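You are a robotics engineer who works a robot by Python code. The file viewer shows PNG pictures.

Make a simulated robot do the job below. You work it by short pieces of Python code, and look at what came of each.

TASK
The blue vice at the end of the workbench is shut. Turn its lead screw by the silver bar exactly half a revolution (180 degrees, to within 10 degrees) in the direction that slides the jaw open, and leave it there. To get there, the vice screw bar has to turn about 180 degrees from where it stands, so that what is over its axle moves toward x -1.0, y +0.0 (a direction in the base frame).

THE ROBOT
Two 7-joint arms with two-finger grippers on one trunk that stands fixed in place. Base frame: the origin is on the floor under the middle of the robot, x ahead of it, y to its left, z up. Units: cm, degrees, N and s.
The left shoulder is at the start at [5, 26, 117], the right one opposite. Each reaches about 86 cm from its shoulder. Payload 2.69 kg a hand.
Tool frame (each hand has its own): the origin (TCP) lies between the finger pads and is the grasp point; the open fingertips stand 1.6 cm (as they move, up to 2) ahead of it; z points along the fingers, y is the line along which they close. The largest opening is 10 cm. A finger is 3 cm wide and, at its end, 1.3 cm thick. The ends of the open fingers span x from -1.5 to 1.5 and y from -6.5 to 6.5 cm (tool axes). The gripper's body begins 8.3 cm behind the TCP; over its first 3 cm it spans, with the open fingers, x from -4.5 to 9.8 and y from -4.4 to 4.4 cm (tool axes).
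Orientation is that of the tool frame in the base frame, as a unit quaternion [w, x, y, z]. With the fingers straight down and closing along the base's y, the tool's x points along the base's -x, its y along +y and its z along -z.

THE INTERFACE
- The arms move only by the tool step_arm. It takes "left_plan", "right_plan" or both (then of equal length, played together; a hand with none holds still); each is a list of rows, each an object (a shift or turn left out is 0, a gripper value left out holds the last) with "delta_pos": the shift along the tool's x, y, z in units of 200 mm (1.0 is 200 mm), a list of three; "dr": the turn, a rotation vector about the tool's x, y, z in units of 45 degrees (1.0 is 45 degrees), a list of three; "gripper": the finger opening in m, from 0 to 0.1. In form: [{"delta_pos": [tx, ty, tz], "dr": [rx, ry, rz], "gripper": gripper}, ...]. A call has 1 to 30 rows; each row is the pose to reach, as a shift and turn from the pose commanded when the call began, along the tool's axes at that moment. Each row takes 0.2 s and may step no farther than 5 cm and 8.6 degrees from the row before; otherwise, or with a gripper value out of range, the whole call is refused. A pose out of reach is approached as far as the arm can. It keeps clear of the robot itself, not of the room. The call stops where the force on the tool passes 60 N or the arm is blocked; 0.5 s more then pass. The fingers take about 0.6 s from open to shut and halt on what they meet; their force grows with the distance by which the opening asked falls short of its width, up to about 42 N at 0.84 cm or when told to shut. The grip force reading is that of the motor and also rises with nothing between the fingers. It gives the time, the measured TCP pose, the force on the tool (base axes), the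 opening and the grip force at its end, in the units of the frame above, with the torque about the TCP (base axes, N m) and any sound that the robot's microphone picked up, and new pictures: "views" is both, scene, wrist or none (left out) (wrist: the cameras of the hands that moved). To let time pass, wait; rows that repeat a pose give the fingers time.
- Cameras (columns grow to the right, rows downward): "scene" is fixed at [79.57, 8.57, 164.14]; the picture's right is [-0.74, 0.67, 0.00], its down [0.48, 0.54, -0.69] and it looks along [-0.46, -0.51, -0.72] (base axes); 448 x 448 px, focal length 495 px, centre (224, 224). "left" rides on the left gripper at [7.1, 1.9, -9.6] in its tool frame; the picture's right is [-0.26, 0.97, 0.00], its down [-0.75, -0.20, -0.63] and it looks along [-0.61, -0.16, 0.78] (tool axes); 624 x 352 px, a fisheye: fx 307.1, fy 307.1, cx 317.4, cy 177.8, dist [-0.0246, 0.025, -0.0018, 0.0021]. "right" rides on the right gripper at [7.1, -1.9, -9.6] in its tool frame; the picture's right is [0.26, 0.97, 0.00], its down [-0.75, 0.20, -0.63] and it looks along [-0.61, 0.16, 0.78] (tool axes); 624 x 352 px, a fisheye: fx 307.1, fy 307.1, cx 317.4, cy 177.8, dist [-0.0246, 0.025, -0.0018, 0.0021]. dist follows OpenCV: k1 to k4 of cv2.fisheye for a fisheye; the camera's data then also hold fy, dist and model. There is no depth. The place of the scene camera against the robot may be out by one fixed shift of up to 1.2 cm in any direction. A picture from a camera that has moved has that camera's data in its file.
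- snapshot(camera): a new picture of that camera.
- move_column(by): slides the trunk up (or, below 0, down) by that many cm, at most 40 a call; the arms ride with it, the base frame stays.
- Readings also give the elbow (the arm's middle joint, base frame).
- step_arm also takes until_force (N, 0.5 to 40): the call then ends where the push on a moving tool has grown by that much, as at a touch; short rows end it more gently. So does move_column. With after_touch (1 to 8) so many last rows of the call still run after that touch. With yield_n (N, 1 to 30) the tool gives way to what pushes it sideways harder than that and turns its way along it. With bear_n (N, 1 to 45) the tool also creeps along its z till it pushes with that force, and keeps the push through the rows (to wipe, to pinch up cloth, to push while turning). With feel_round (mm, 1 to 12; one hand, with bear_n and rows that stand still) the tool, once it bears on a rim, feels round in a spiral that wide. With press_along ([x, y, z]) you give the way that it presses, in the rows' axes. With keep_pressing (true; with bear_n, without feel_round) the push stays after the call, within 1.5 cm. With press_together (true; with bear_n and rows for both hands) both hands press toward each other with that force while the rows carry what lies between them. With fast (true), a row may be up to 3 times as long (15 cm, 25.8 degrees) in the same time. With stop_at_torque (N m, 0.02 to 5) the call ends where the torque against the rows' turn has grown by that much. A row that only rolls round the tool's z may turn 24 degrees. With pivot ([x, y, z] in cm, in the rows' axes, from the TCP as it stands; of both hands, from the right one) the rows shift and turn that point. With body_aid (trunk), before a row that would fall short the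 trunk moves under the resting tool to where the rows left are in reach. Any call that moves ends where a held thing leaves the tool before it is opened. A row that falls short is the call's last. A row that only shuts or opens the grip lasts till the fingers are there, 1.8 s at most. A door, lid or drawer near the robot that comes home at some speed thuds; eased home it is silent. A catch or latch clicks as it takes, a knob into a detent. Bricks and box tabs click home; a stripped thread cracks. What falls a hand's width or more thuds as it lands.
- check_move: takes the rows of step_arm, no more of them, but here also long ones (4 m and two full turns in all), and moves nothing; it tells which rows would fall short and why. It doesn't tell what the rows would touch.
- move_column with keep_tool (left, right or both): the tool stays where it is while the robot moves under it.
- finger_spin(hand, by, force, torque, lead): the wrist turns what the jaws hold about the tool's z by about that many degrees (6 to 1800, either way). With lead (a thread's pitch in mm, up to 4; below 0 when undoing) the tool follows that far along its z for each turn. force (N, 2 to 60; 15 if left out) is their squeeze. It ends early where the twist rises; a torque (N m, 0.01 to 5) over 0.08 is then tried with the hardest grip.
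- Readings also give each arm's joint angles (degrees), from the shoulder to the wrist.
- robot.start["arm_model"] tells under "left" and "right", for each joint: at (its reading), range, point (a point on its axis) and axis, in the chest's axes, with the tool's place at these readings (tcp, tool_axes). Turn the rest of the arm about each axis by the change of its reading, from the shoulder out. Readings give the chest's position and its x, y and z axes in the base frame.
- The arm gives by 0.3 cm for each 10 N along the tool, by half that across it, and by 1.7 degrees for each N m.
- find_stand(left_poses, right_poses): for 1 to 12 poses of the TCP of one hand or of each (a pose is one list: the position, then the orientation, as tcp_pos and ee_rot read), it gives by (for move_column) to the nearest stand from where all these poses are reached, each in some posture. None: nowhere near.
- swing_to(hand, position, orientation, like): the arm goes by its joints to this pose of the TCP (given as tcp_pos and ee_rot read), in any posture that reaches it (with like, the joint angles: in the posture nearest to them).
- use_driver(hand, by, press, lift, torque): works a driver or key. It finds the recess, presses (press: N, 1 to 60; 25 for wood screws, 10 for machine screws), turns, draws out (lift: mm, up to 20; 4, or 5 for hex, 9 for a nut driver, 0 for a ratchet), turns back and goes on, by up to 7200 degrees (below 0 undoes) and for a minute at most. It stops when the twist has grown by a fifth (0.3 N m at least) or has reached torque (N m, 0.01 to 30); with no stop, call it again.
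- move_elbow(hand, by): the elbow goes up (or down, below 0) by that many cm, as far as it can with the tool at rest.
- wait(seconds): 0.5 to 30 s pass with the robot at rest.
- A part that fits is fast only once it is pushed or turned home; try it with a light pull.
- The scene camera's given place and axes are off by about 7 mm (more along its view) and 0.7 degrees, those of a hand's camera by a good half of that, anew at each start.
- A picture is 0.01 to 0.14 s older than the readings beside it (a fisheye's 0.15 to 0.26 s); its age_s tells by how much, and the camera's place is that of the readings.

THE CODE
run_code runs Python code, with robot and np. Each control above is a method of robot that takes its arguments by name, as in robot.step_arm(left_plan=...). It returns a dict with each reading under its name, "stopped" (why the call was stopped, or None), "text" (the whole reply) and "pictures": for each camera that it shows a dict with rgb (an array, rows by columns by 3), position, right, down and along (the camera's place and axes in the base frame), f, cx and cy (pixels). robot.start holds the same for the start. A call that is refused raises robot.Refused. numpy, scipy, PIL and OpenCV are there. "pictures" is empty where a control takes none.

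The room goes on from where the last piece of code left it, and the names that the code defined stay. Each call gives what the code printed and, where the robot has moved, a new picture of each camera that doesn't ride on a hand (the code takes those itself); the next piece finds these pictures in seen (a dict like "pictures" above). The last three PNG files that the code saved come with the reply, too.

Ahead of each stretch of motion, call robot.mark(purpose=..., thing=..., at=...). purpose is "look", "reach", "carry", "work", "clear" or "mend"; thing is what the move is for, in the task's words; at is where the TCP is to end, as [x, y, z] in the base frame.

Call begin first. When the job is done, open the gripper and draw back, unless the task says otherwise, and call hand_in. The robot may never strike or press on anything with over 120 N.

Request:
begin()

```text
The code runs in /workdir/runs/start0.
t: 0.0
left_tcp_pos: [37.67, -2.33, 110.41]
left_ee_rot: [0.0, 0.0, 1.0, 0.0]
left_wrist_force: [0.1, -0.4, -0.6]
left_ft_torque: [0.02, 0.03, 0.01]
left_finger_gap: 9.99
left_grasp_force: 0.0
left_joint angles: [112.3, 9.7, -89.0, 98.7, -67.6, 91.3, -90.6]
left_elbow: [35.57, 29.83, 129.5]
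right_tcp_pos: [26.67, -35.85, 113.04]
right_ee_rot: [0.0, -0.001, 1.0, 0.0]
right_wrist_force: [-0.4, -0.5, 0.4]
right_ft_torque: [0.03, 0.01, -0.02]
right_finger_gap: 9.99
right_grasp_force: 0.0
right_joint angles: [19.6, 111.0, 9.6, 134.3, -54.6, 96.1, -135.7]
right_elbow: [2.74, -56.78, 129.24]
trunk travel left (down, up): [-22.8, 9.5]
chest position: [0.09, 0.06, 117.05]
chest axes: [[1.0, 0.0004, 0.0], [-0.0004, 1.0, 0.0], [0.0, 0.0, 1.0]]
at 0 s; pictures: scene
```

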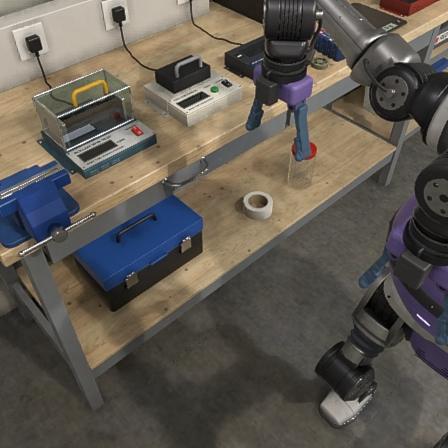

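```python
from PIL import Image
import cv2
print(robot.start.keys())
print(robot.start['arm_model'])
s=robot.start['pictures']['scene']
print({k:v for k,v in s.items() if k!='rgb'})
im=Image.fromarray(s['rgb'])
im.crop((0,150,130,280)).resize((1040,1040),Image.BICUBIC).save('crop.png')
for c in ['left','right']:
    r=robot.snapshot(camera=c)
    p=r['pictures'][c]
    print({k:v for k,v in p.items() if k!='rgb'})
    Image.fromarray(p['rgb']).resize((1248,704),Image.BICUBIC).save(c+'.png')
```

```text
dict_keys(['stopped', 'text', 't', 'left_tcp_pos', 'left_ee_rot', 'left_wrist_force', 'left_ft_torque', 'left_finger_gap', 'left_grasp_force', 'left_joint angles', 'left_elbow', 'right_tcp_pos', 'right_ee_rot', 'right_wrist_force', 'right_ft_torque', 'right_finger_gap', 'right_grasp_force', 'right_joint angles', 'right_elbow', 'trunk travel left (down, up)', 'chest position', 'chest axes', 'pictures', 'arm_model'])
{'left': {'at': [112.25, 9.74, -89.04, 98.69, -67.61, 91.25, -90.56], 'range': [[-66.0, 170.0], [-23.0, 147.0], [-147.0, 147.0], [2.0, 144.0], [-164.0, 164.0], [-115.0, 115.0], [-172.0, 172.0]], 'point': [[5.0, 19.14, 0.0], [5.0, 26.0, 0.0], [14.03, 27.67, 3.69], [35.4, 29.61, 12.48], [37.36, 19.41, 13.47], [37.59, -2.34, 13.95], [37.6, -2.34, 8.45]], 'axis': [[0.0, -1.0, 0.0], [-0.3787, 0.0, 0.9255], [-0.9122, -0.1692, -0.3732], [0.3812, -0.0165, -0.9243], [-0.0107, 0.9997, -0.0223], [0.9999, 0.0107, 0.0002], [-0.0002, 0.0004, 1.0]], 'slides': [False, False, False, False, False, False, False], 'tcp': [37.6, -2.35, -6.55], 'tool_axes': [[-1.0, -0.001, -0.0002], [-0.001, 1.0, -0.0004], [0.0002, -0.0004, -1.0]]}, 'right': {'at': [19.64, 111.03, 9.61, 134.31, -54.61, 96.08, -135.69], 'range': [[-66.0, 170.0], [-23.0, 147.0], [-147.0, 147.0], [2.0, 144.0], [-164.0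, 164.0], [-115.0, 115.0], [-172.0, 172.0]], 'point': [[5.0, -19.14, 0.0], [5.0, -26.0, 0.0], [3.81, -35.24, 3.35], [2.77, -56.68, 12.11], [11.11, -50.82, 14.34], [26.58, -35.7, 16.65], [26.58, -35.7, 11.15]], 'axis': [[0.0, -1.0, 0.0], [-0.9419, 0.0, -0.336], [-0.1206, -0.9334, 0.3379], [-0.4665, 0.3537, 0.8107], [0.7112, 0.6949, 0.106], [-0.6989, 0.7152, 0.0001], [0.0, 0.0001, -1.0]], 'slides': [False, False, False, False, False, False, False], 'tcp': [26.58, -35.69, -3.85], 'tool_axes': [[-1.0, -0.0006, 0.0], [-0.0006, 1.0, 0.0001], [0.0, 0.0001, -1.0]]}}
{'position': array([ 79.57,   8.57, 164.14]), 'right': array([-0.7423,  0.6701,  0.    ]), 'down': array([ 0.4847,  0.5369, -0.6905]), 'along': array([-0.4627, -0.5125, -0.7234]), 'f': 495.0, 'cx': 224.0, 'cy': 224.0, 'age_s': 0.036}
{'position': array([ 30.72,  -0.62, 119.93]), 'right': array([ 0.2558,  0.9667, -0.001 ]), 'down': array([ 0.7514, -0.1982,  0.6294]), 'along': array([ 0.6083, -0.1618, -0.777 ]), 'f': 307.1, 'cx': 317.4, 'cy': 177.8, 'fy': 307.1, 'dist': array([-0.0246,  0.025 , -0.0018,  0.0021]), 'model': 'fisheye', 'age_s': 0.215}
{'position': array([ 19.52, -37.54, 122.66]), 'right': array([-2.590e-01,  9.658e-01,  4.000e-04]), 'down': array([0.75  , 0.2009, 0.6302]), 'along': array([ 0.6086,  0.1636, -0.7765]), 'f': 307.1, 'cx': 317.4, 'cy': 177.8, 'fy': 307.1, 'dist': array([-0.0246,  0.025 , -0.0018,  0.0021]), 'model': 'fisheye', 'age_s': 0.219}
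at 0 s; pictures: crop.png, left.png, right.png
```

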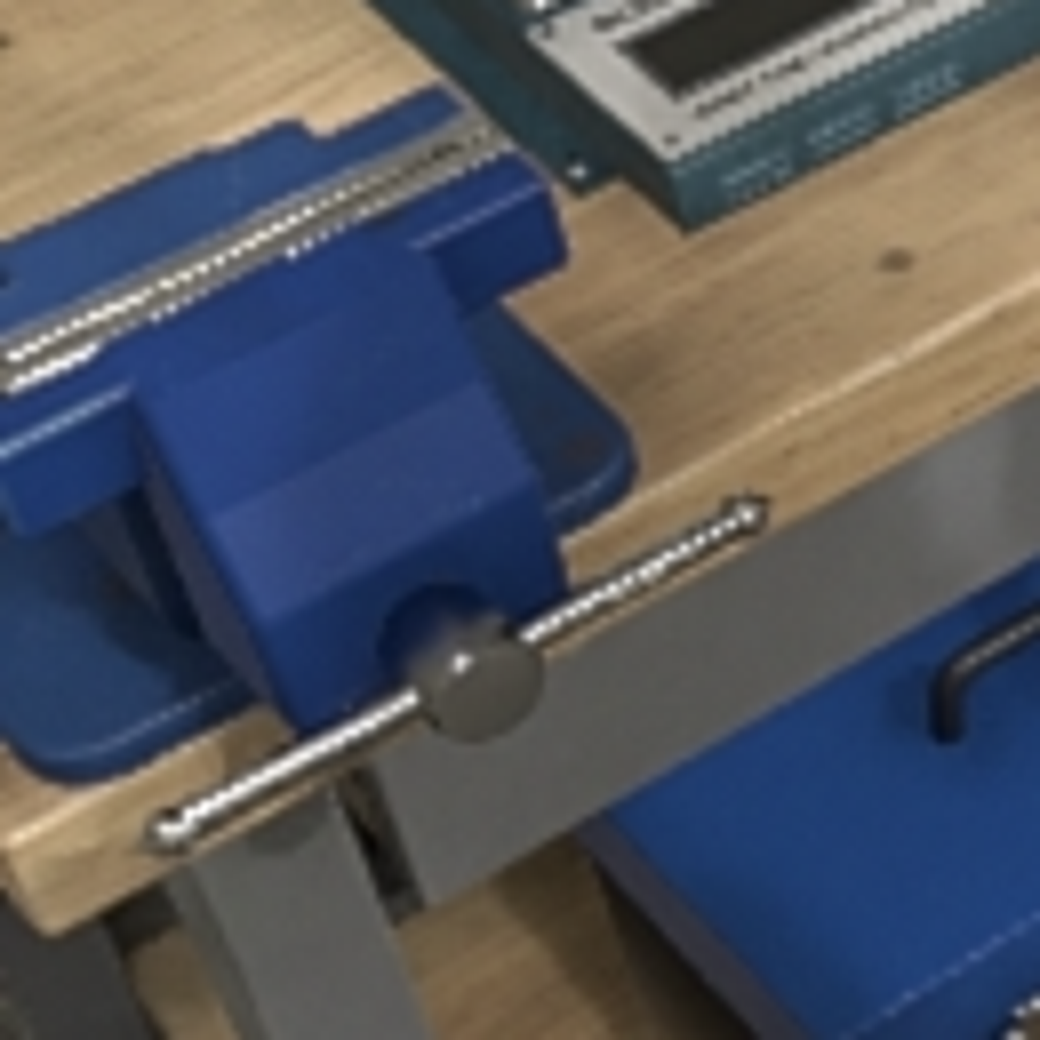

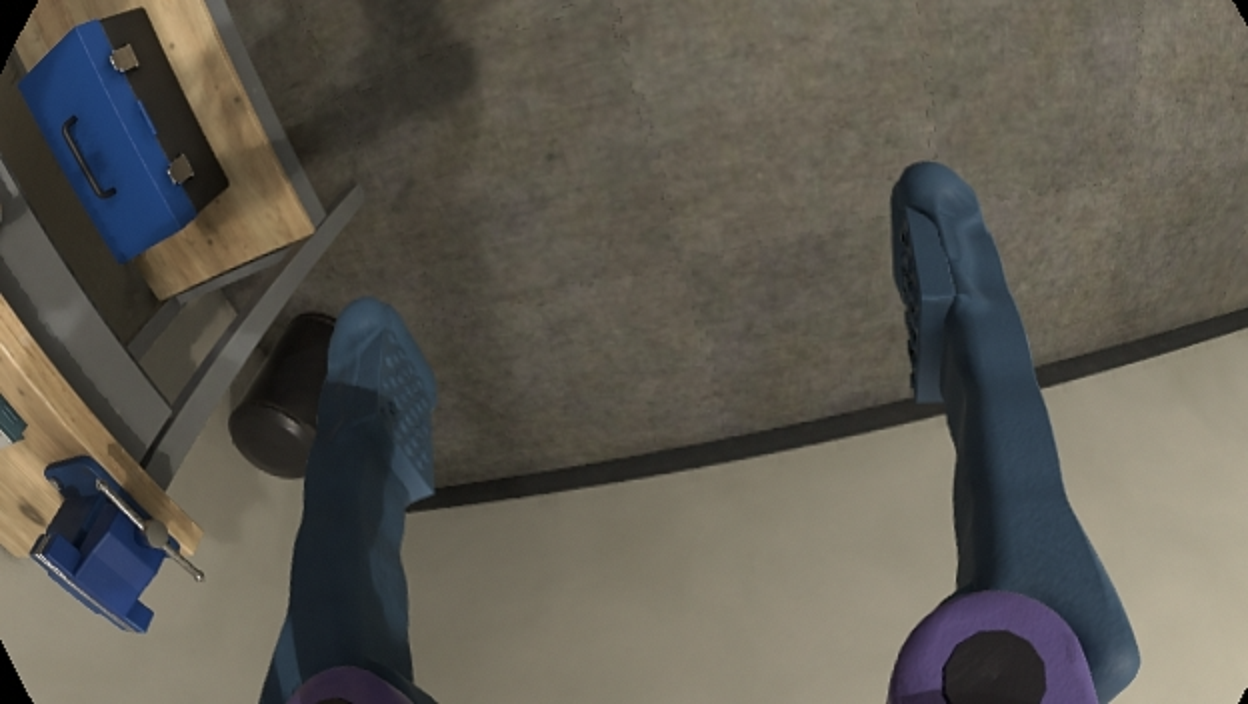

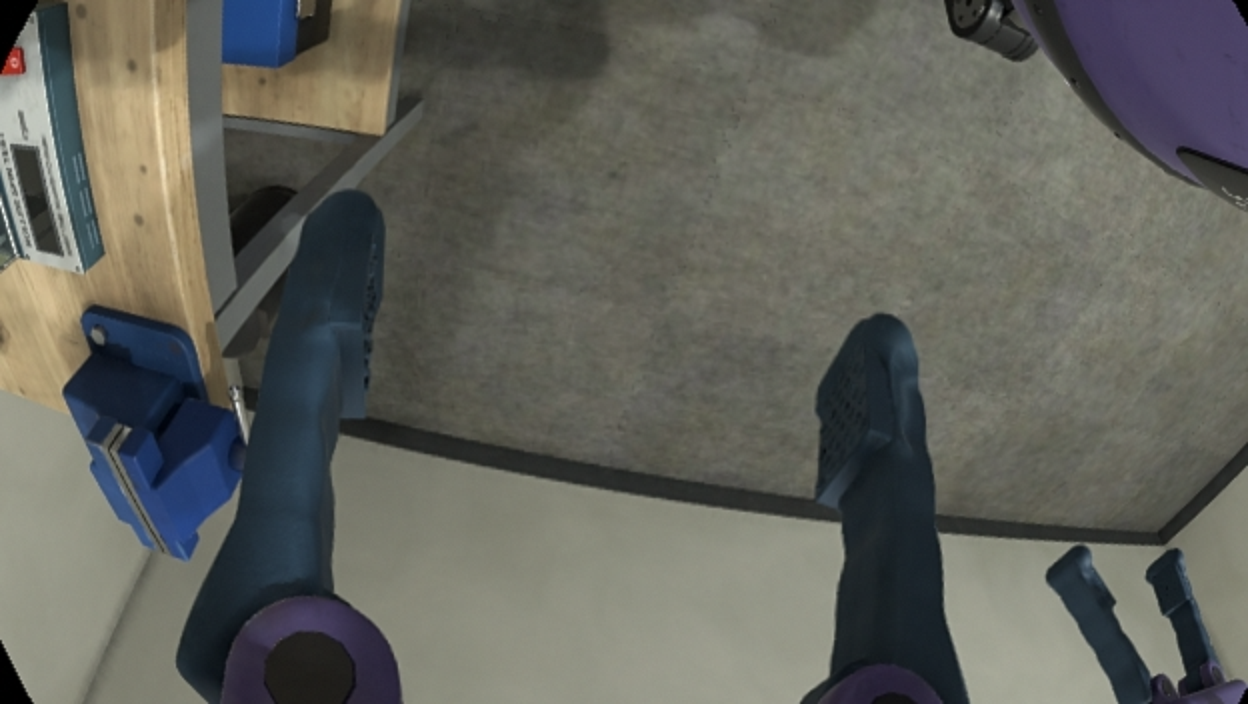

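```python
pics={}
for c in ['scene','left','right']:
    rr=[robot.snapshot(camera=c)['pictures'][c] for i in range(4)]
    p=dict(rr[0]); p['rgb']=np.mean([q['rgb'].astype(float) for q in rr],0).round().astype(np.uint8)
    pics[c]=p
def crop(p,box,sc,name):
    Image.fromarray(p['rgb']).crop(box).resize(((box[2]-box[0])*sc,(box[3]-box[1])*sc),Image.BICUBIC).save(name)
crop(pics['left'],(10,220,110,320),10,'l.png')
crop(pics['right'],(20,145,160,285),7,'r.png')
crop(pics['scene'],(0,160,100,260),10,'s.png')
```

```text
at 0 s; pictures: l.png, r.png, s.png
```

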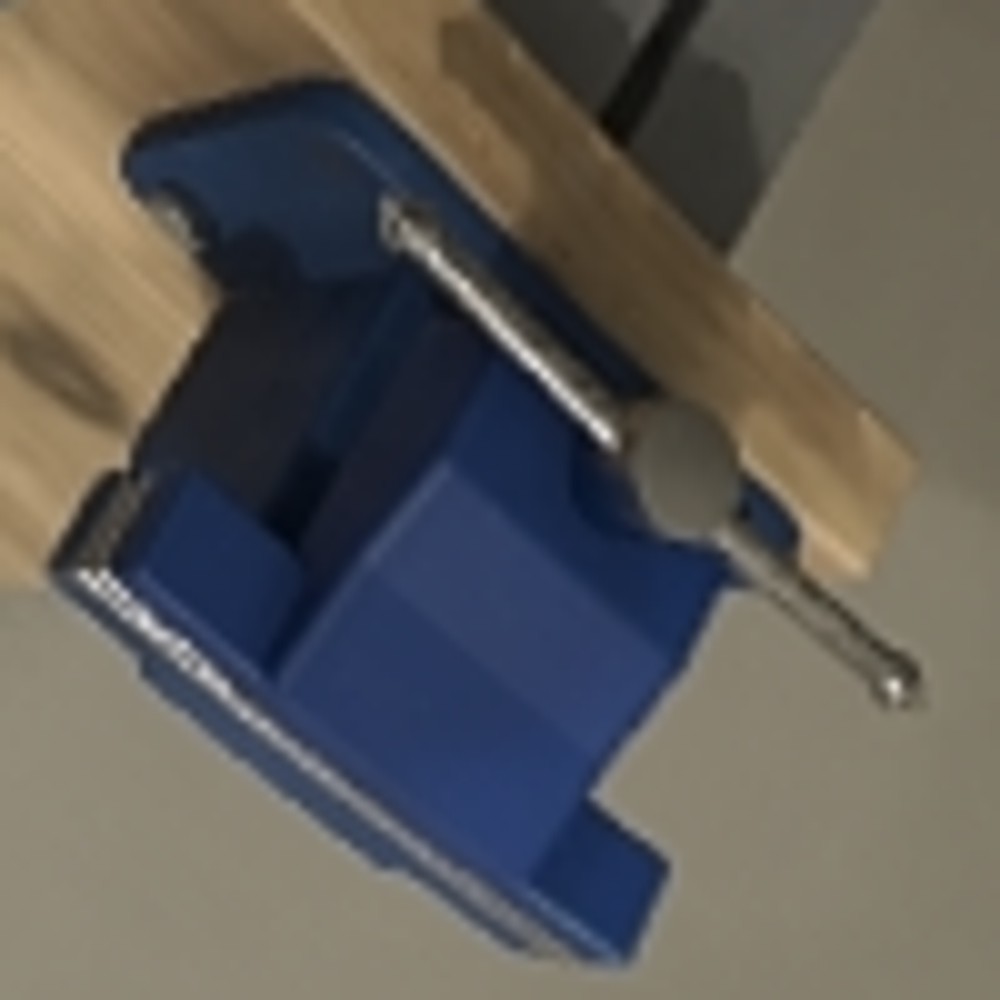

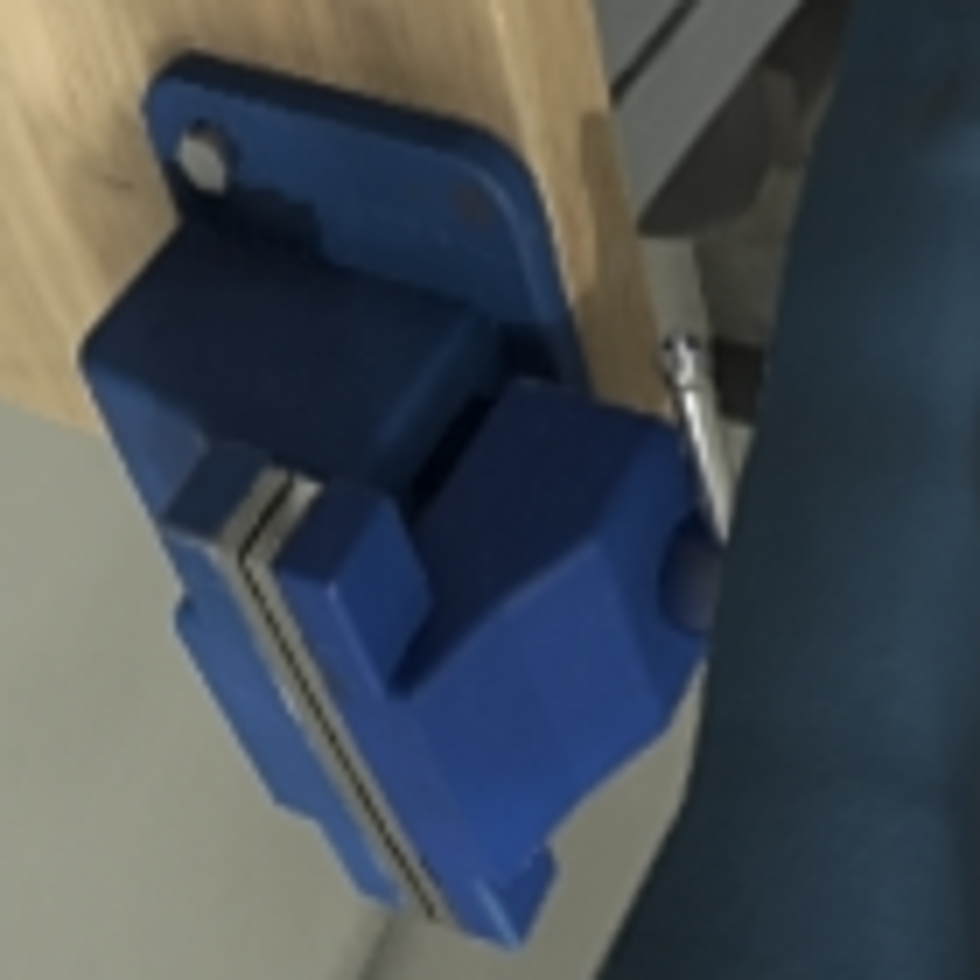

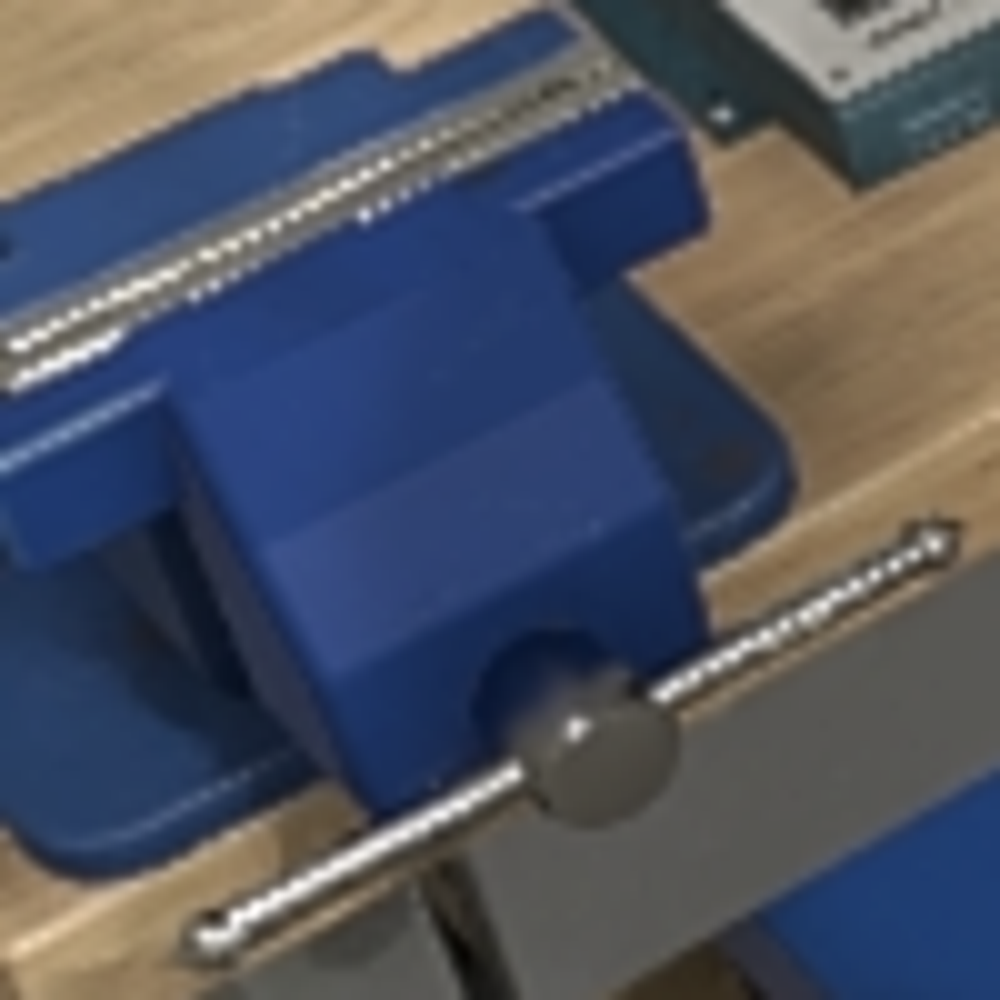

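```python
from scipy.spatial.transform import Rotation as Rot
def ray(p,u,v):
    if p.get('model')=='fisheye':
        K=np.array([[p['f'],0,p['cx']],[0,p['fy'],p['cy']],[0,0,1]])
        x,y=cv2.fisheye.undistortPoints(np.array([[[u,v]]],float),K,np.array(p['dist'],float))[0,0]
    else:
        x,y=(u-p['cx'])/p['f'],(v-p['cy'])/p['f']
    d=x*p['right']+y*p['down']+p['along']
    return np.array(p['position']),d/np.linalg.norm(d)
def proj(p,X):
    d=np.array(X,float)-p['position']
    c=np.array([d@p['right'],d@p['down'],d@p['along']])
    if p.get('model')=='fisheye':
        r=np.hypot(c[0],c[1]); th=np.arctan2(r,c[2]); k=p['dist']
        td=th*(1+k[0]*th**2+k[1]*th**4+k[2]*th**6+k[3]*th**8)
        return np.array([p['cx']+p['f']*td*c[0]/r,p['cy']+p['fy']*td*c[1]/r])
    return np.array([p['cx']+p['f']*c[0]/c[2],p['cy']+p['f']*c[1]/c[2]])
def tri(rs):
    A=np.zeros((3,3));b=np.zeros(3)
    for o,d in rs:
        M=np.eye(3)-np.outer(d,d);A+=M;b+=M@o
    X=np.linalg.solve(A,b)
    return X,[round(float(np.linalg.norm(np.cross(X-o,d))),2) for o,d in rs]
L=lambda u,v:ray(pics['left'],10+u/10-.5,220+v/10-.5)
R_=lambda u,v:ray(pics['right'],20+u/7-.5,145+v/7-.5)
S=lambda u,v:ray(pics['scene'],u/10-.5,160+v/10-.5)
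np.set_printoptions(precision=2,suppress=True)
print('near',tri([L(408,225),R_(683,360),S(930,543)]),tri([L(408,225),S(930,543)]),tri([L(408,225),R_(683,360)]))
print('far',tri([L(897,680),S(213,938)]))
print('hub face',tri([L(688,470),S(612,765)]))
print('jaw corner',tri([L(130,580),R_(333,587),S(680,125)]),tri([L(130,580),R_(333,587)]))
print('jaw far corner',tri([L(630,962),R_(515,945)]))
print('bench corner',tri([L(865,575),S(5,950)]))
```

```text
near (array([ 52.59, -59.6 ,  94.84]), [0.16, 0.42, 0.3]) (array([ 52.65, -60.  ,  94.83]), [0.0, 0.0]) (array([ 52.18, -59.01,  95.1 ]), [0.19, 0.19])
far (array([ 67.92, -59.75,  94.91]), [0.11, 0.11])
hub face (array([ 60.34, -58.75,  94.91]), [0.07, 0.07])
jaw corner (array([ 53.23, -64.63, 102.79]), [0.36, 0.6, 0.28]) (array([ 52.69, -63.84, 103.01]), [0.4, 0.4])
jaw far corner (array([ 67.35, -64.58, 102.5 ]), [0.34, 0.34])
bench corner (array([ 70.26, -66.86,  90.22]), [0.09, 0.09])
at 0 s; pictures: none, as the robot has not moved
```

```python
am=robot.start['arm_model']['right']
chest=np.array(robot.start['chest position'])
def fk(q,ch=chest):
    Rm=np.eye(3);t=np.zeros(3);pts=[]
    for i in range(7):
        a=np.array(am['axis'][i]);a=a/np.linalg.norm(a);p=np.array(am['point'][i])
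        pts.append(Rm@p+t+ch)
        Ri=Rot.from_rotvec(a*np.radians(q[i]-am['at'][i])).as_matrix()
        t=Rm@(p-Ri@p)+t;Rm=Rm@Ri
    return Rm@np.array(am['tcp'])+t+ch,Rm@np.array(am['tool_axes']).T,np.array(pts)
from scipy.optimize import least_squares
rg=np.array(am['range'])
def ik(P,Rt,q0,ch=chest,w=0.002):
    def f(q):
        p,Rm,_=fk(q,ch)
        return np.r_[p-P,30*Rot.from_matrix(Rm@Rt.T).as_rotvec(),w*(q-q0)]
    s=least_squares(f,np.clip(q0,rg[:,0]+.1,rg[:,1]-.1),bounds=(rg[:,0],rg[:,1]))
    return s.x,np.linalg.norm(s.fun[:6])
def quat(Rm):
    q=Rot.from_matrix(Rm).as_quat();return [float(q[3]),*map(float,q[:3])]
def mat(q): return Rot.from_quat([q[1],q[2],q[3],q[0]]).as_matrix()
C=np.array([60.3,-59.6,94.9])
RA=np.array([[-1,0,0],[0,0,-1],[0,-1,0]],float).T
RB=np.array([[1,0,0],[0,0,1],[0,-1,0]],float).T
def arc(R0,side,a,r=4.5):
    Q=Rot.from_rotvec(np.radians(a)*np.array([0,-1,0])).as_matrix()
    return C+Q@np.array([side*r,0,0]),Q@R0
P0=np.array(robot.start['right_tcp_pos']);R0=mat(robot.start['right_ee_rot'])
for nm,Rg in [('A',RA),('B',RB)]:
  for side in [1,-1]:
    poses=[list(map(float,arc(Rg,side,a)[0]))+quat(arc(Rg,side,a)[1]) for a in range(0,181,30)]
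    print(nm,side,robot.find_stand(right_poses=poses)['text'])
    for dz in [0,-12]:
        ch=chest+[0,0,dz]
        q=np.array(am['at']);Pg,_=arc(Rg,side,0)
        rv=Rot.from_matrix(Rg@R0.T).as_rotvec()
        for s_ in np.linspace(0,1,15):
            q,e=ik((P0+[0,0,dz])*(1-s_)+(Pg+[0,10,0])*s_,Rot.from_rotvec(rv*s_).as_matrix()@R0,q,ch)
        print(' dz',dz,'pre',q.round(),round(e,2))
        for a in range(0,181,15):
            q,e=ik(*arc(Rg,side,a),q,ch)
            if a%90==0: print('   ',a,q.round(),round(e,2),fk(q,ch)[2][3])
```

```text
A 1 by: -20.0
 dz 0 pre [ -66.  147.   27.   86. -128.   96. -133.] 13.42
    0 [ -66.  147.   17.   78. -127.   85. -133.] 11.75 [ 31.44 -43.42 126.69]
    90 [ -66.  147.   18.   79. -127.   91.  -44.] 6.52 [ 31.46 -43.39 126.71]
    180 [ -66.  147.   13.   86. -125.   91.   55.] 6.79 [ 31.39 -43.53 126.63]
 dz -12 pre [ -66.  147.   37.   79. -134.  105. -146.] 7.67
    0 [ -66.  147.   26.   69. -131.   92. -146.] 5.73 [ 31.54 -43.17 114.86]
    90 [ -66.  147.   29.   67. -132.   99.  -59.] 0.69 [ 31.56 -43.1  114.92]
    180 [ -66.  145.   24.   77. -130.  101.   41.] 0.0 [ 31.01 -44.11 114.59]
A -1 by: -20.0
 dz 0 pre [ -66.  147.   24.   94. -125.  103. -124.] 8.73
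    0 [ -66.  147.   13.   86. -125.   91. -125.] 6.78 [ 31.39 -43.53 126.63]
    90 [ -66.  147.   13.   84. -125.   85.  -36.] 11.98 [ 31.38 -43.54 126.62]
    180 [ -66.  147.   17.   78. -127.   85.   47.] 11.76 [ 31.44 -43.42 126.69]
 dz -12 pre [ -66.  147.   35.   87. -130.  115. -137.] 1.98
    0 [ -66.  145.   24.   77. -130.  101. -139.] 0.0 [ 31.   -44.13 114.58]
    90 [ -66.  147.   20.   76. -128.   94.  -47.] 4.88 [ 31.48 -43.33 114.75]
    180 [ -66.  147.   26.   69. -131.   92.   34.] 5.74 [ 31.54 -43.17 114.86]
B 1 by: -20.0
 dz 0 pre [ -66.  147.  -23.  109. -164.   64. -172.] 56.28
    0 [ -66.  147.  -69.    2. -164.  -82. -172.] 48.88 [ 29.74 -45.47 127.23]
    90 [ -66.  147.   -0.   97. -139.   88. -172.] 20.49 [ 31.18 -43.92 126.48]
    180 [ -66.  147.   13.   86. -125.   91. -125.] 6.78 [ 31.39 -43.53 126.63]
 dz -12 pre [ -66.  147.  -28.  140. -154.  115. -172.] 58.46
    0 [ -66.  147.  -79.    2. -164.  -74. -172.] 42.18 [ 29.56 -45.55 115.5 ]
    90 [ -66.  147.  -70.    2. -164.  -67. -131.] 31.17 [ 29.72 -45.48 115.26]
    180 [ -66.  147.  -70.    2. -164.  -73.  -40.] 33.39 [ 29.71 -45.49 115.27]
B -1 by: -20.0
 dz 0 pre [ -66.  147.  -13.  144. -134.  115. -172.] 51.96
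    0 [ -66.  147.  -36.  112. -164.   70. -172.] 49.3 [ 30.45 -44.9  126.57]
    90 [ -66.  147.   -1.   99. -139.   82. -172.] 20.57 [ 31.16 -43.95 126.47]
    180 [ -66.  147.   17.   78. -127.   85. -133.] 11.75 [ 31.44 -43.42 126.69]
 dz -12 pre [ -66.  147.  -34.  144. -152.  115. -172.] 52.23
    0 [ -66.  147.  -46.  122. -164.   96. -172.] 50.38 [ 30.22 -45.12 114.72]
    90 [ -66.  147.   -0.   97. -139.   90. -172.] 21.04 [ 31.11 -43.91 114.68]
    180 [ -66.  147.   26.   69. -131.   92. -146.] 5.73 [ 31.54 -43.17 114.86]
at 0 s; pictures: scene
```

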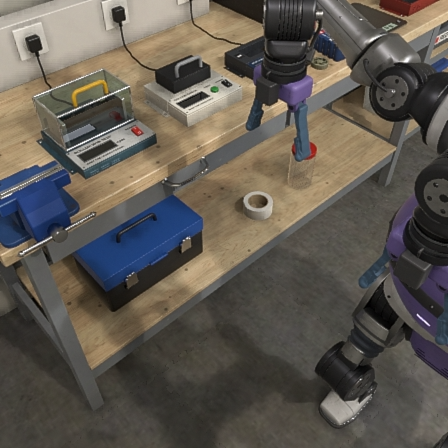

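```python
rng=np.random.default_rng(0)
for dz in [0,-10,-20]:
  ch=chest+[0,0,dz]
  for nm,Rg in [('A',RA),('B',RB)]:
    sols=[]
    for k in range(25):
        q,e=ik(*arc(Rg,1,0),rng.uniform(rg[:,0],rg[:,1]),ch,w=0.0005)
        if e<0.05: sols.append(q)
    sols.sort(key=lambda q:fk(q,ch)[2][3][2])
    print('dz',dz,nm,len(sols))
    for q in sols[::2]: print('   ',q.round(),fk(q,ch)[2][3])
def rows_from(Pc,Rc,poses,grip=None):
    out=[]
    for i,(P,Rm) in enumerate(poses):
        r={'delta_pos':[float(v) for v in Rc.T@(np.array(P)-Pc)/20],'dr':[float(v) for v in np.degrees(Rot.from_matrix(Rc.T@Rm).as_rotvec())/45]}
        if grip is not None: r['gripper']=float(grip[i] if hasattr(grip,'__len__') else grip)
        out.append(r)
    return out
for Rg in [RA,RB]:
    poses=[(arc(Rg,1,0)[0]+[0,10,0],Rg)]+[arc(Rg,1,a) for a in range(0,181,30)]
    print(robot.check_move(right_plan=rows_from(P0,R0,poses))['text'])
```

```text
dz 0 A 19
    [  63.   11.    5.   13.   88.   78. -166.] [ 34.83 -32.54 104.22]
    [  64.    8.   34.   13. -121.  -75.   15.] [ 35.08 -31.72 104.39]
    [  71.   12. -147.    2. -123.   79. -159.] [ 35.15 -31.85 104.64]
    [ 66.  17. -56.  13. -33. -84.  17.] [ 34.81 -34.03 105.04]
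    [ 71.   6. 105.  13. 164. -72.  22.] [ 35.87 -31.02 106.11]
    [  72.    6.  113.   13.  -24.   72. -157.] [ 35.93 -31.11 106.32]
    [ 73.   6. 123.  13. 145. -73.  24.] [ 36.   -31.22 106.6 ]
    [  73.   17. -125.   13.   34.  -84.   24.] [ 35.48 -33.99 106.81]
    [ 75.   8. 147.  13. 121. -75.  26.] [ 36.07 -31.73 107.09]
    [ 75.   8. 147.  13. 121. -75.  26.] [ 36.08 -31.73 107.1 ]
dz 0 B 13
    [63. 12. -6. 13. 98. 79. 14.] [ 34.8  -32.83 104.29]
    [  64.   15.  -34.   13.  -54.  -82. -165.] [ 34.76 -33.55 104.61]
    [ 65.  16. -47.  13. 138.  83.  16.] [ 34.79 -33.82 104.86]
    [  71.   18. -107.   13. -164.   85.   22.] [ 35.27 -34.15 106.35]
    [ 73.   7. 126.  13. -37.  73.  24.] [ 35.99 -31.33 106.62]
    [ 75.   8. 139.  13. -51.  74.  26.] [ 36.04 -31.59 106.9 ]
    [  75.    8.  144.   13.  123.  -75. -154.] [ 36.05 -31.7  106.99]
dz -10 A 21
    [ 58.  10.   9.  41. -90. -77. -10.] [ 33.74 -31.88  91.65]
    [ 58.  13.   1.  41.  98.  80. 171.] [ 33.45 -33.22  91.7 ]
    [ 59.  18. -14.  41. 112.  85. 172.] [ 33.03 -35.7   92.32]
    [  61.    3.   29.   41. -111.  -69.   -8.] [ 34.64 -28.53  92.45]
    [ 61.   2.  30.  41.  68.  69. 172.] [ 34.7  -28.32  92.54]
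    [ 61.   2.  30.  41.  68.  69. 172.] [ 34.7  -28.32  92.54]
    [ 61.  23. -29.  41. -53. -90.  -5.] [ 32.8  -37.87  93.53]
    [ 64.  27. -43.  41. -41. -93.  -2.] [ 32.74 -39.47  95.01]
    [  74.   -7.   76.   41. -164.  -58.    6.] [ 36.89 -23.7   98.29]
    [ 83.  -7. 104.  41. 164. -58.  17.] [ 37.78 -23.7  102.69]
    [  96.   24. -147.   41.   50.  -91.   28.] [ 35.71 -38.33 108.36]
dz -10 B 18
    [59.  5. 21. 41. 77. 72. -9.] [ 34.27 -29.76  91.99]
    [ 59.  18. -14.  41. -68. -85. 172.] [ 33.03 -35.66  92.3 ]
    [  79.   32.  -91.   41.    1.  -98. -168.] [ 33.52 -41.82 101.37]
    [  85.   31. -110.   41.   17.  -98. -162.] [ 34.16 -41.39 104.04]
    [ 87.  -6. 115.  41. -29.  59.  22.] [ 38.   -24.31 104.42]
    [  91.   29. -127.   41. -148.   95.   23.] [ 34.82 -40.36 106.18]
    [  94.   26. -141.   41. -136.   93.   26.] [ 35.42 -39.06 107.72]
    [  95.   25. -144.   41. -133.   92.   27.] [ 35.56 -38.72 108.03]
    [  96.   24. -147.   41. -130.   91.   28.] [ 35.71 -38.33 108.34]
dz -20 A 19
    [ 65.  10.   9.  47. -89. -77. -22.] [ 35.25 -31.81  84.85]
    [ 66.  22. -22.  47. -59. -89. -19.] [ 33.98 -37.78  86.19]
    [ 69.  -1.  37.  47.  62.  65. 161.] [ 36.53 -26.32  86.84]
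    [ 73.  -5.  50.  47.  48.  60. 164.] [ 37.   -24.46  88.54]
    [ 80.  -9.  69.  47.  25.  55. 172.] [ 37.56 -22.46  91.92]
    [ 80.  -9.  69.  47.  25.  55. 172.] [ 37.56 -22.46  91.92]
    [  93.  -10.  102.   47.  -14.   54. -172.] [ 37.89 -21.98  98.18]
    [ 93. -10. 103.  47. 164. -54.   9.] [ 37.89 -22.04  98.43]
    [105.  -4. 136.  47. 126. -62.  22.] [ 37.39 -25.2  104.03]
    [108.   0. 147.  47. 114. -66.  24.] [ 37.04 -27.05 105.48]
dz -20 B 18
    [ 64.  12.   3.  47.  97.  79. -22.] [ 34.98 -33.02  84.82]
    [ 64.  16.  -7.  47. -74. -84. 159.] [ 34.55 -35.    85.1 ]
    [ 66.  22. -22.  47. -59. -90. 161.] [ 33.96 -37.86  86.22]
    [ 67.  25. -28.  47. -53. -92. 163.] [ 33.76 -38.89  86.89]
    [ 73.  31. -50.  47. 147.  98. -11.] [ 33.25 -41.66  89.8 ]
    [  95.   35. -107.   47.   14. -101. -172.] [ 33.25 -43.17  98.83]
    [  96.   35. -109.   47. -164.  101.    9.] [ 33.28 -43.09  99.13]
    [ 101.   32. -124.   47. -152.   99.   13.] [ 33.56 -42.16 101.41]
    [106.  -2. 141.  47. -60.  64.  23.] [ 37.23 -26.08 104.79]
right hand would fall short: row 1, 2, 3, 4, 5, 6, 7, 8 (row 1: joint 1, 2 at its end (1 is at the shoulder); short by 13.2 cm and 27.0 degrees; another posture of the arm reaches the last pose; with body_aid the robot looks for a place from which the rows are in reach)
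right hand would fall short: row 1, 2, 3, 4, 5, 6, 7, 8 (row 1: joint 6, 7 at its end (1 is at the shoulder); short by 33.6 cm and 137.0 degrees; another posture of the arm reaches the last pose; with body_aid the robot looks for a place from which the rows are in reach)
at 0 s; pictures: scene
```

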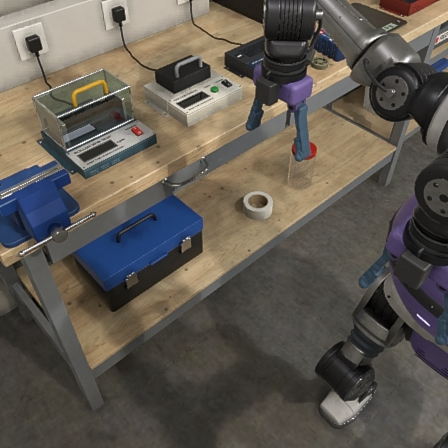

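```python
q00=np.array(am['at'])
for dz in [-5,-8,-12]:
  ch=chest+[0,0,dz]
  for side in [1,-1]:
    seed=np.array([92,30,-130,50,-140,95,-155.])
    Pp=arc(RA,side,0)[0]+[0,7,0]
    qp,e=ik(Pp,RA,seed,ch)
    print('dz',dz,'side',side,'pre',qp.round(),round(e,2),fk(qp,ch)[2][3])
    q=qp
    for a in range(0,181,15):
        q,e=ik(*arc(RA,side,a),q,ch)
        if a%45==0: print('   ',a,q.round(),round(e,2),fk(q,ch)[2][3])
    q,e=ik(arc(RA,side,180)[0]+[0,10,0],arc(RA,side,180)[1],q,ch);print('   out',q.round(),round(e,2))
    if dz==-8:
      for s_ in np.linspace(0,1,9):
        p,Rm,pts=fk(q00*(1-s_)+qp*s_,ch);print('      swing',p,Rm[:,2],'elbow',pts[3],'wrist',pts[5])
```

```text
dz -5 side 1 pre [  87.   21. -131.   40. -141.  100. -151.] 0.0 [ 36.33 -36.33 109.02]
    0 [  85.   24. -132.   33. -142.   91. -154.] 0.0 [ 35.54 -38.14 107.98]
    45 [  90.   31. -127.   46. -149.   98. -110.] 0.0 [ 34.19 -41.58 110.88]
    90 [  92.   40. -119.   61. -157.  105.  -65.] 0.0 [ 31.51 -45.81 111.82]
    135 [  88.   47. -112.   70. -164.  111.  -20.] 0.0 [ 29.06 -48.64 110.31]
    180 [  84.   47. -112.   71. -164.  111.   28.] 0.0 [ 28.68 -48.88 108.91]
   out [  99.   30. -140.   76. -133.  115.   46.] 0.0
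dz -5 side -1 pre [  96.   36. -133.   75. -142.  115. -139.] 0.0 [ 32.62 -44.18 113.47]
    0 [  96.   41. -136.   71. -146.  107. -141.] 0.0 [ 30.82 -46.65 113.52]
    45 [  87.   40. -127.   63. -152.  105.  -99.] 0.0 [ 31.34 -45.88 109.55]
    90 [  80.   34. -118.   49. -157.  101.  -59.] 0.0 [ 32.68 -43.17 106.17]
    135 [  77.   28. -110.   35. -162.   95.  -20.] 0.0 [ 34.11 -39.88 104.55]
    180 [  79.   27. -108.   33. -164.   94.   21.] 0.0 [ 34.61 -39.38 105.68]
   out [  80.   22. -107.   41. -163.  107.   22.] 0.0
dz -8 side 1 pre [  91.   23. -131.   44. -142.  102. -153.] 0.0 [ 36.12 -37.31 108.25]
    0 [  89.   26. -132.   38. -143.   93. -155.] 0.0 [ 35.28 -39.31 107.4 ]
    45 [  94.   33. -126.   49. -150.   99. -112.] 0.0 [ 33.78 -42.35 109.71]
    90 [  95.   41. -119.   63. -158.  106.  -68.] 0.0 [ 31.04 -46.39 110.3 ]
    135 [  91.   48. -112.   72. -164.  112.  -23.] 0.0 [ 28.63 -49.14 108.84]
    180 [  88.   49. -113.   74. -164.  112.   26.] 0.0 [ 28.23 -49.5  107.51]
   out [ 104.   30. -142.   79. -131.  115.   45.] 0.0
      swing [ 26.67 -35.63 105.2 ] [ 0.  0. -1.] elbow [  2.86 -56.62 121.16] wrist [ 26.67 -35.64 125.7 ]
      swing [ 32.25 -40.97 101.91] [ 0.03  0.13 -0.99] elbow [  4.22 -58.49 114.79] wrist [ 31.62 -43.61 122.23]
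      swing [ 36.91 -44.89  95.24] [-0.01  0.18 -0.98] elbow [  7.41 -58.92 108.99] wrist [ 37.08 -48.63 115.4 ]
      swing [ 40.64 -46.46  86.95] [-0.11  0.15 -0.98] elbow [ 12.06 -57.92 104.42] wrist [ 42.88 -49.52 107.1 ]
      swing [ 43.63 -46.67  79.32] [-0.23  0.01 -0.97] elbow [ 17.61 -55.61 101.57] wrist [ 48.35 -46.8   99.26]
      swing [ 46.67 -47.4   74.47] [-0.31 -0.25 -0.92] elbow [ 23.4  -52.15 100.65] wrist [ 52.97 -42.21  93.28]
      swing [ 51.12 -49.67  74.39] [-0.28 -0.58 -0.76] elbow [ 28.77 -47.79 101.65] wrist [ 56.88 -37.7   90.01]
      swing [ 57.65 -52.41  80.91] [-0.15 -0.88 -0.46] elbow [ 33.15 -42.76 104.32] wrist [ 60.72 -34.42  90.25]
      swing [ 64.8 -52.6  94.9] [ 0. -1. -0.] elbow [ 36.12 -37.31 108.25] wrist [ 64.8  -32.1   94.91]
dz -8 side -1 pre [ 101.   36. -137.   78. -140.  115. -140.] 0.0 [ 32.33 -44.24 113.06]
    0 [ 102.   41. -140.   74. -143.  107. -142.] 0.0 [ 30.47 -46.75 113.  ]
    45 [  93.   41. -130.   67. -149.  106. -100.] 0.0 [ 31.11 -46.33 109.02]
    90 [  85.   36. -121.   54. -155.  102.  -60.] 0.0 [ 32.52 -44.07 105.62]
    135 [  81.   31. -113.   41. -160.   97.  -21.] 0.0 [ 33.91 -41.29 103.91]
    180 [  83.   30. -108.   38. -164.   96.   19.] 0.0 [ 34.3  -40.77 104.63]
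   out [  83.   24. -108.   46. -163.  109.   20.] 0.0
      swing [ 26.67 -35.63 105.2 ] [ 0.  0. -1.] elbow [  2.86 -56.62 121.16] wrist [ 26.67 -35.64 125.7 ]
      swing [ 30.19 -40.32 101.7 ] [-0.    0.07 -1.  ] elbow [  3.63 -58.32 115.56] wrist [ 30.24 -41.71 122.16]
      swing [ 33.29 -43.36  96.2 ] [-0.06  0.08 -0.99] elbow [  6.19 -58.95 110.51] wrist [ 34.45 -45.09 116.59]
      swing [ 36.15 -44.56  89.99] [-0.15  0.03 -0.99] elbow [ 10.2  -58.51 106.63] wrist [ 39.13 -45.17 110.27]
      swing [ 38.87 -44.83  84.52] [-0.23 -0.12 -0.97] elbow [ 15.16 -57.08 104.38] wrist [ 43.68 -42.43 104.31]
      swing [ 41.84 -45.5   81.08] [-0.28 -0.36 -0.89] elbow [ 20.44 -54.78 103.99] wrist [ 47.49 -38.21  99.39]
      swing [ 45.63 -47.43  80.91] [-0.24 -0.64 -0.73] elbow [ 25.41 -51.76 105.46] wrist [ 50.46 -34.23  95.83]
      swing [ 50.53 -50.31  85.25] [-0.12 -0.9  -0.43] elbow [ 29.52 -48.2  108.6 ] wrist [ 53.03 -31.97  94.06]
      swing [ 55.8 -52.6  94.9] [-0. -1. -0.] elbow [ 32.33 -44.24 113.06] wrist [ 55.8  -32.1   94.91]
dz -12 side 1 pre [  96.   24. -131.   49. -142.  104. -155.] 0.0 [ 35.72 -38.23 106.93]
    0 [  95.   28. -133.   43. -143.   95. -157.] 0.0 [ 34.81 -40.36 106.18]
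    45 [  98.   34. -126.   52. -150.  100. -115.] 0.0 [ 33.23 -43.05 107.94]
    90 [  99.   42. -119.   65. -158.  107.  -72.] 0.0 [ 30.46 -46.89 108.19]
    135 [  96.   49. -113.   75. -164.  113.  -27.] 0.0 [ 28.1  -49.61 106.77]
    180 [  93.   50. -113.   77. -164.  114.   22.] 0.0 [ 27.63 -50.12 105.5 ]
   out [ 110.   30. -145.   82. -129.  115.   42.] 0.0
dz -12 side -1 pre [ 108.   36. -140.   81. -137.  115. -142.] 0.0 [ 31.66 -44.29 112.12]
    0 [ 109.   41. -143.   77. -141.  107. -145.] 0.0 [ 29.76 -46.85 111.92]
    45 [ 100.   42. -134.   71. -147.  107. -102.] 0.0 [ 30.57 -46.8  107.96]
    90 [  91.   38. -124.   59. -153.  104.  -62.] 0.0 [ 32.13 -44.95 104.55]
    135 [  87.   33. -116.   46. -158.  100.  -23.] 0.0 [ 33.57 -42.56 102.74]
    180 [  87.   32. -109.   43. -164.   99.   16.] 0.0 [ 33.91 -41.99 102.98]
   out [  88.   26. -108.   50. -163.  111.   17.] 0.0
at 0 s; pictures: none, as the robot has not moved
```

```python
def trial(Rg,seed,dz,side,r=4.2,back=8,sw=True):
    ch=chest+[0,0,dz]
    Pp=arc(Rg,side,0,r)[0]+[0,back,0]
    qp,e=ik(Pp,Rg,np.array(seed,float),ch)
    print('dz',dz,'side',side,'pre',qp.round(),round(e,2),fk(qp,ch)[2][3])
    q=qp
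    for a in range(0,181,15):
        q,e=ik(*arc(Rg,side,a,r),q,ch)
        if a%90==0: print('   ',a,q.round(),round(e,2),fk(q,ch)[2][3])
    q,e=ik(arc(Rg,side,180,r)[0]+[0,12,0],arc(Rg,side,180)[1],q,ch);print('   out',q.round(),round(e,2))
    if sw:
      for s_ in np.linspace(0,1,9):
        p,Rm,pts=fk(q00*(1-s_)+qp*s_,ch);print('      swing',p,Rm[:,2],'elbow',pts[3],'wrist',pts[5])
    return qp
for dz in [-10,-15,-20]:
    trial(RB,[64,12,3,47,97,79,-22],dz,1,sw=dz==-15)
trial(RB,[64,12,3,47,97,79,-22],-15,-1)
trial(RA,[66,22,-22,47,-59,-89,-19],-15,1)
trial(RB,[85,31,-110,41,17,-98,-162],-10,1)
```

```text
dz -10 side 1 pre [ 54.   5.   0.  49.  94.  86. -13.] 0.0 [ 32.97 -28.94  89.54]
    0 [ 57.  12.   3.  42.  96.  79. -10.] 0.0 [ 33.25 -32.94  91.22]
    90 [50. 11.  7. 64. 97. 79. 65.] 0.0 [ 31.07 -32.54  87.7 ]
    180 [ 39.   9.  12.  75.  96.  76. 154.] 0.0 [ 27.29 -31.39  83.16]
   out [ 38.  -2.   4.  80.  88.  86. 153.] 0.0
dz -15 side 1 pre [ 57.   5.   0.  52.  94.  86. -20.] 0.0 [ 33.79 -28.99  85.93]
    0 [ 60.  12.   3.  47.  97.  79. -17.] 0.0 [ 33.91 -32.99  87.48]
    90 [54. 11.  8. 65. 97. 79. 59.] 0.0 [ 32.44 -32.51  84.69]
    180 [ 44.   8.  12.  78.  96.  76. 147.] 0.0 [ 28.95 -31.24  79.79]
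   out [ 42.  -2.   4.  82.  88.  86. 146.] 0.0
      swing [ 26.67 -35.63  98.2 ] [ 0.  0. -1.] elbow [  2.86 -56.62 114.16] wrist [ 26.67 -35.64 118.7 ]
      swing [ 27.25 -31.16 102.77] [-0.09  0.52 -0.85] elbow [  4.92 -58.59 107.22] wrist [ 29.07 -41.92 120.13]
      swing [ 27.45 -30.19 110.36] [-0.22  0.87 -0.43] elbow [  8.21 -58.82 100.51] wrist [ 31.93 -48.12 119.24]
      swing [ 27.7  -34.33 118.04] [-0.4   0.91  0.09] elbow [ 12.48 -57.28  94.56] wrist [ 35.81 -53.06 116.14]
      swing [ 29.38 -42.83 122.5 ] [-0.56  0.62  0.54] elbow [ 17.38 -54.06  89.76] wrist [ 40.95 -55.63 111.43]
      swing [ 34.03 -52.69 121.6 ] [-0.64  0.11  0.76] elbow [ 22.45 -49.34  86.43] wrist [ 47.18 -54.94 106.04]
      swing [ 42.38 -59.66 115.26] [-0.56 -0.45  0.7 ] elbow [ 27.19 -43.37  84.71] wrist [ 53.88 -50.52 100.96]
      swing [ 53.43 -59.92 105.4 ] [-0.32 -0.86  0.41] elbow [ 31.12 -36.46  84.6 ] wrist [ 60.05 -42.39  97.08]
      swing [ 64.5 -51.6  94.9] [-0. -1. -0.] elbow [ 33.79 -28.99  85.93] wrist [ 64.5  -31.1   94.89]
dz -20 side 1 pre [ 61.   5.   0.  54.  94.  87. -26.] 0.0 [ 34.83 -29.02  82.94]
    0 [ 63.  12.   3.  49.  97.  79. -23.] 0.0 [ 34.81 -33.03  84.43]
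    90 [59. 11.  8. 66. 97. 79. 54.] 0.0 [ 33.88 -32.52  82.19]
    180 [ 48.   8.  13.  79.  96.  76. 141.] 0.0 [ 30.77 -31.21  76.91]
   out [ 47.  -2.   4.  84.  88.  86. 140.] 0.0
dz -15 side -1 pre [ 42.   6.   2.  82.  95.  87. -34.] 0.0 [ 28.41 -29.19  78.85]
    0 [ 43.  12.   8.  78. 101.  80. -32.] 0.0 [ 28.43 -33.23  79.8 ]
    90 [48. 10.  8. 62. 95. 78. 70.] 0.0 [ 30.36 -32.13  81.65]
    180 [ 60.  10.   8.  47.  92.  77. 163.] 0.0 [ 34.11 -32.1   87.47]
   out [ 57.  -0.   3.  53.  88.  88. 160.] 0.0
      swing [ 26.67 -35.63  98.2 ] [ 0.  0. -1.] elbow [  2.86 -56.62 114.16] wrist [ 26.67 -35.64 118.7 ]
      swing [ 25.65 -30.16 101.04] [-0.15  0.49 -0.86] elbow [  5.09 -58.59 107.24] wrist [ 28.75 -40.21 118.63]
      swing [ 24.52 -27.74 107.23] [-0.33  0.81 -0.48] elbow [  8.07 -58.82 100.35] wrist [ 31.34 -44.4  117.04]
      swing [ 23.87 -30.08 114.3 ] [-0.52  0.85  0.01] elbow [ 11.64 -57.3   93.91] wrist [ 34.6  -47.55 114.04]
      swing [ 24.79 -36.96 119.23] [-0.67  0.59  0.45] elbow [ 15.55 -54.12  88.29] wrist [ 38.57 -49.02 110.01]
      swing [ 28.48 -46.12 119.65] [-0.71  0.11  0.69] elbow [ 19.51 -49.43  83.8 ] wrist [ 43.12 -48.31 105.46]
      swing [ 35.52 -53.93 114.75] [-0.6  -0.43  0.67] elbow [ 23.18 -43.5   80.67] wrist [ 47.9  -45.09 101.02]
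      swing [ 45.35 -56.63 105.64] [-0.35 -0.85  0.41] elbow [ 26.25 -36.63  79.01] wrist [ 52.44 -39.29  97.31]
      swing [ 56.1 -51.6  94.9] [-0. -1.  0.] elbow [ 28.41 -29.19  78.85] wrist [ 56.1  -31.1   94.89]
dz -15 side 1 pre [ 60.  17. -24.  52. -62. -98. -17.] 0.0 [ 33.5  -34.58  87.52]
    0 [ 61.  22. -22.  47. -59. -89. -14.] 0.0 [ 33.04 -37.75  88.92]
    90 [ 54.  22. -11.  66. -65. -90.  62.] 0.0 [ 31.15 -38.16  85.78]
    180 [ 42.  18.  -0.  78. -72. -86. 149.] 0.0 [ 27.7  -36.33  80.28]
   out [ 42.   8.  -8.  82. -81. -97. 147.] 0.0
      swing [ 26.67 -35.63  98.2 ] [ 0.  0. -1.] elbow [  2.86 -56.62 114.16] wrist [ 26.67 -35.64 118.7 ]
      swing [ 37.67 -32.02 103.27] [ 0.39  0.49 -0.78] elbow [  4.61 -58.48 107.86] wrist [ 29.63 -42.   119.27]
      swing [ 47.24 -34.04 112.06] [ 0.69  0.67 -0.27] elbow [  7.54 -58.91 101.78] wrist [ 33.12 -47.83 117.61]
      swing [ 54.44 -41.7  119.27] [0.83 0.5  0.25] elbow [ 11.45 -57.88  96.35] wrist [ 37.52 -52.04 114.07]
      swing [ 59.59 -51.78 121.1 ] [0.81 0.1  0.57] elbow [ 16.05 -55.44  91.92] wrist [ 42.89 -53.73 109.37]
      swing [ 63.26 -59.94 116.97] [ 0.7  -0.37  0.61] elbow [ 20.98 -51.7   88.75] wrist [ 48.95 -52.39 104.39]
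      swing [ 65.58 -62.97 109.1 ] [ 0.51 -0.73  0.44] elbow [ 25.81 -46.83  86.97] wrist [ 55.08 -47.9   99.98]
      swing [ 66.13 -59.87 100.83] [ 0.27 -0.94  0.2 ] elbow [ 30.11 -41.03  86.59] wrist [ 60.52 -40.58  96.74]
      swing [ 64.5 -51.6  94.9] [-0. -1. -0.] elbow [ 33.5  -34.58  87.52] wrist [ 64.5  -31.1   94.91]
dz -10 side 1 pre [  86.   28. -109.   49.   18. -109. -161.] 0.0 [ 35.08 -39.59 104.37]
    0 [  86.   32. -110.   42.   17.  -98. -162.] 0.0 [ 33.93 -41.84 104.14]
    90 [  84.   45.  -94.   64.    3. -109.  -80.] 0.0 [ 29.84 -47.67 104.2 ]
    180 [  67.   50.  -75.   75.  -11. -113.    7.] 0.0 [ 26.2  -50.    98.77]
   out [  45.   26.  -35.   80.  -54. -115.  -19.] 0.0
      swing [ 26.67 -35.63 103.2 ] [ 0.  0. -1.] elbow [  2.86 -56.62 119.16] wrist [ 26.67 -35.64 123.7 ]
      swing [ 35.92 -30.79 105.68] [ 0.24  0.6  -0.76] elbow [  4.08 -58.41 113.19] wrist [ 31.05 -43.1  121.33]
      swing [ 46.95 -32.03 110.26] [ 0.53  0.8  -0.28] elbow [  6.94 -58.94 107.7 ] wrist [ 36.02 -48.36 116.09]
      swing [ 58.14 -38.21 110.64] [0.81 0.59 0.06] elbow [ 11.16 -58.21 103.23] wrist [ 41.6  -50.25 109.34]
      swing [ 67.38 -44.91 104.69] [0.98 0.19 0.1 ] elbow [ 16.28 -56.28 100.2 ] wrist [ 47.35 -48.74 102.63]
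      swing [ 72.55 -49.38  95.58] [ 0.97 -0.22 -0.08] elbow [ 21.78 -53.27  98.85] wrist [ 52.64 -44.76  97.16]
      swing [ 72.95 -51.87  88.75] [ 0.77 -0.59 -0.24] elbow [ 27.07 -49.36  99.23] wrist [ 57.16 -39.77  93.7 ]
      swing [ 69.73 -53.05  88.34] [ 0.42 -0.88 -0.22] elbow [ 31.65 -44.73 101.17] wrist [ 61.02 -35.03  92.77]
      swing [ 64.5 -51.6  94.9] [-0. -1.  0.] elbow [ 35.08 -39.59 104.37] wrist [ 64.5  -31.1   94.89]
at 0 s; pictures: none, as the robot has not moved
```

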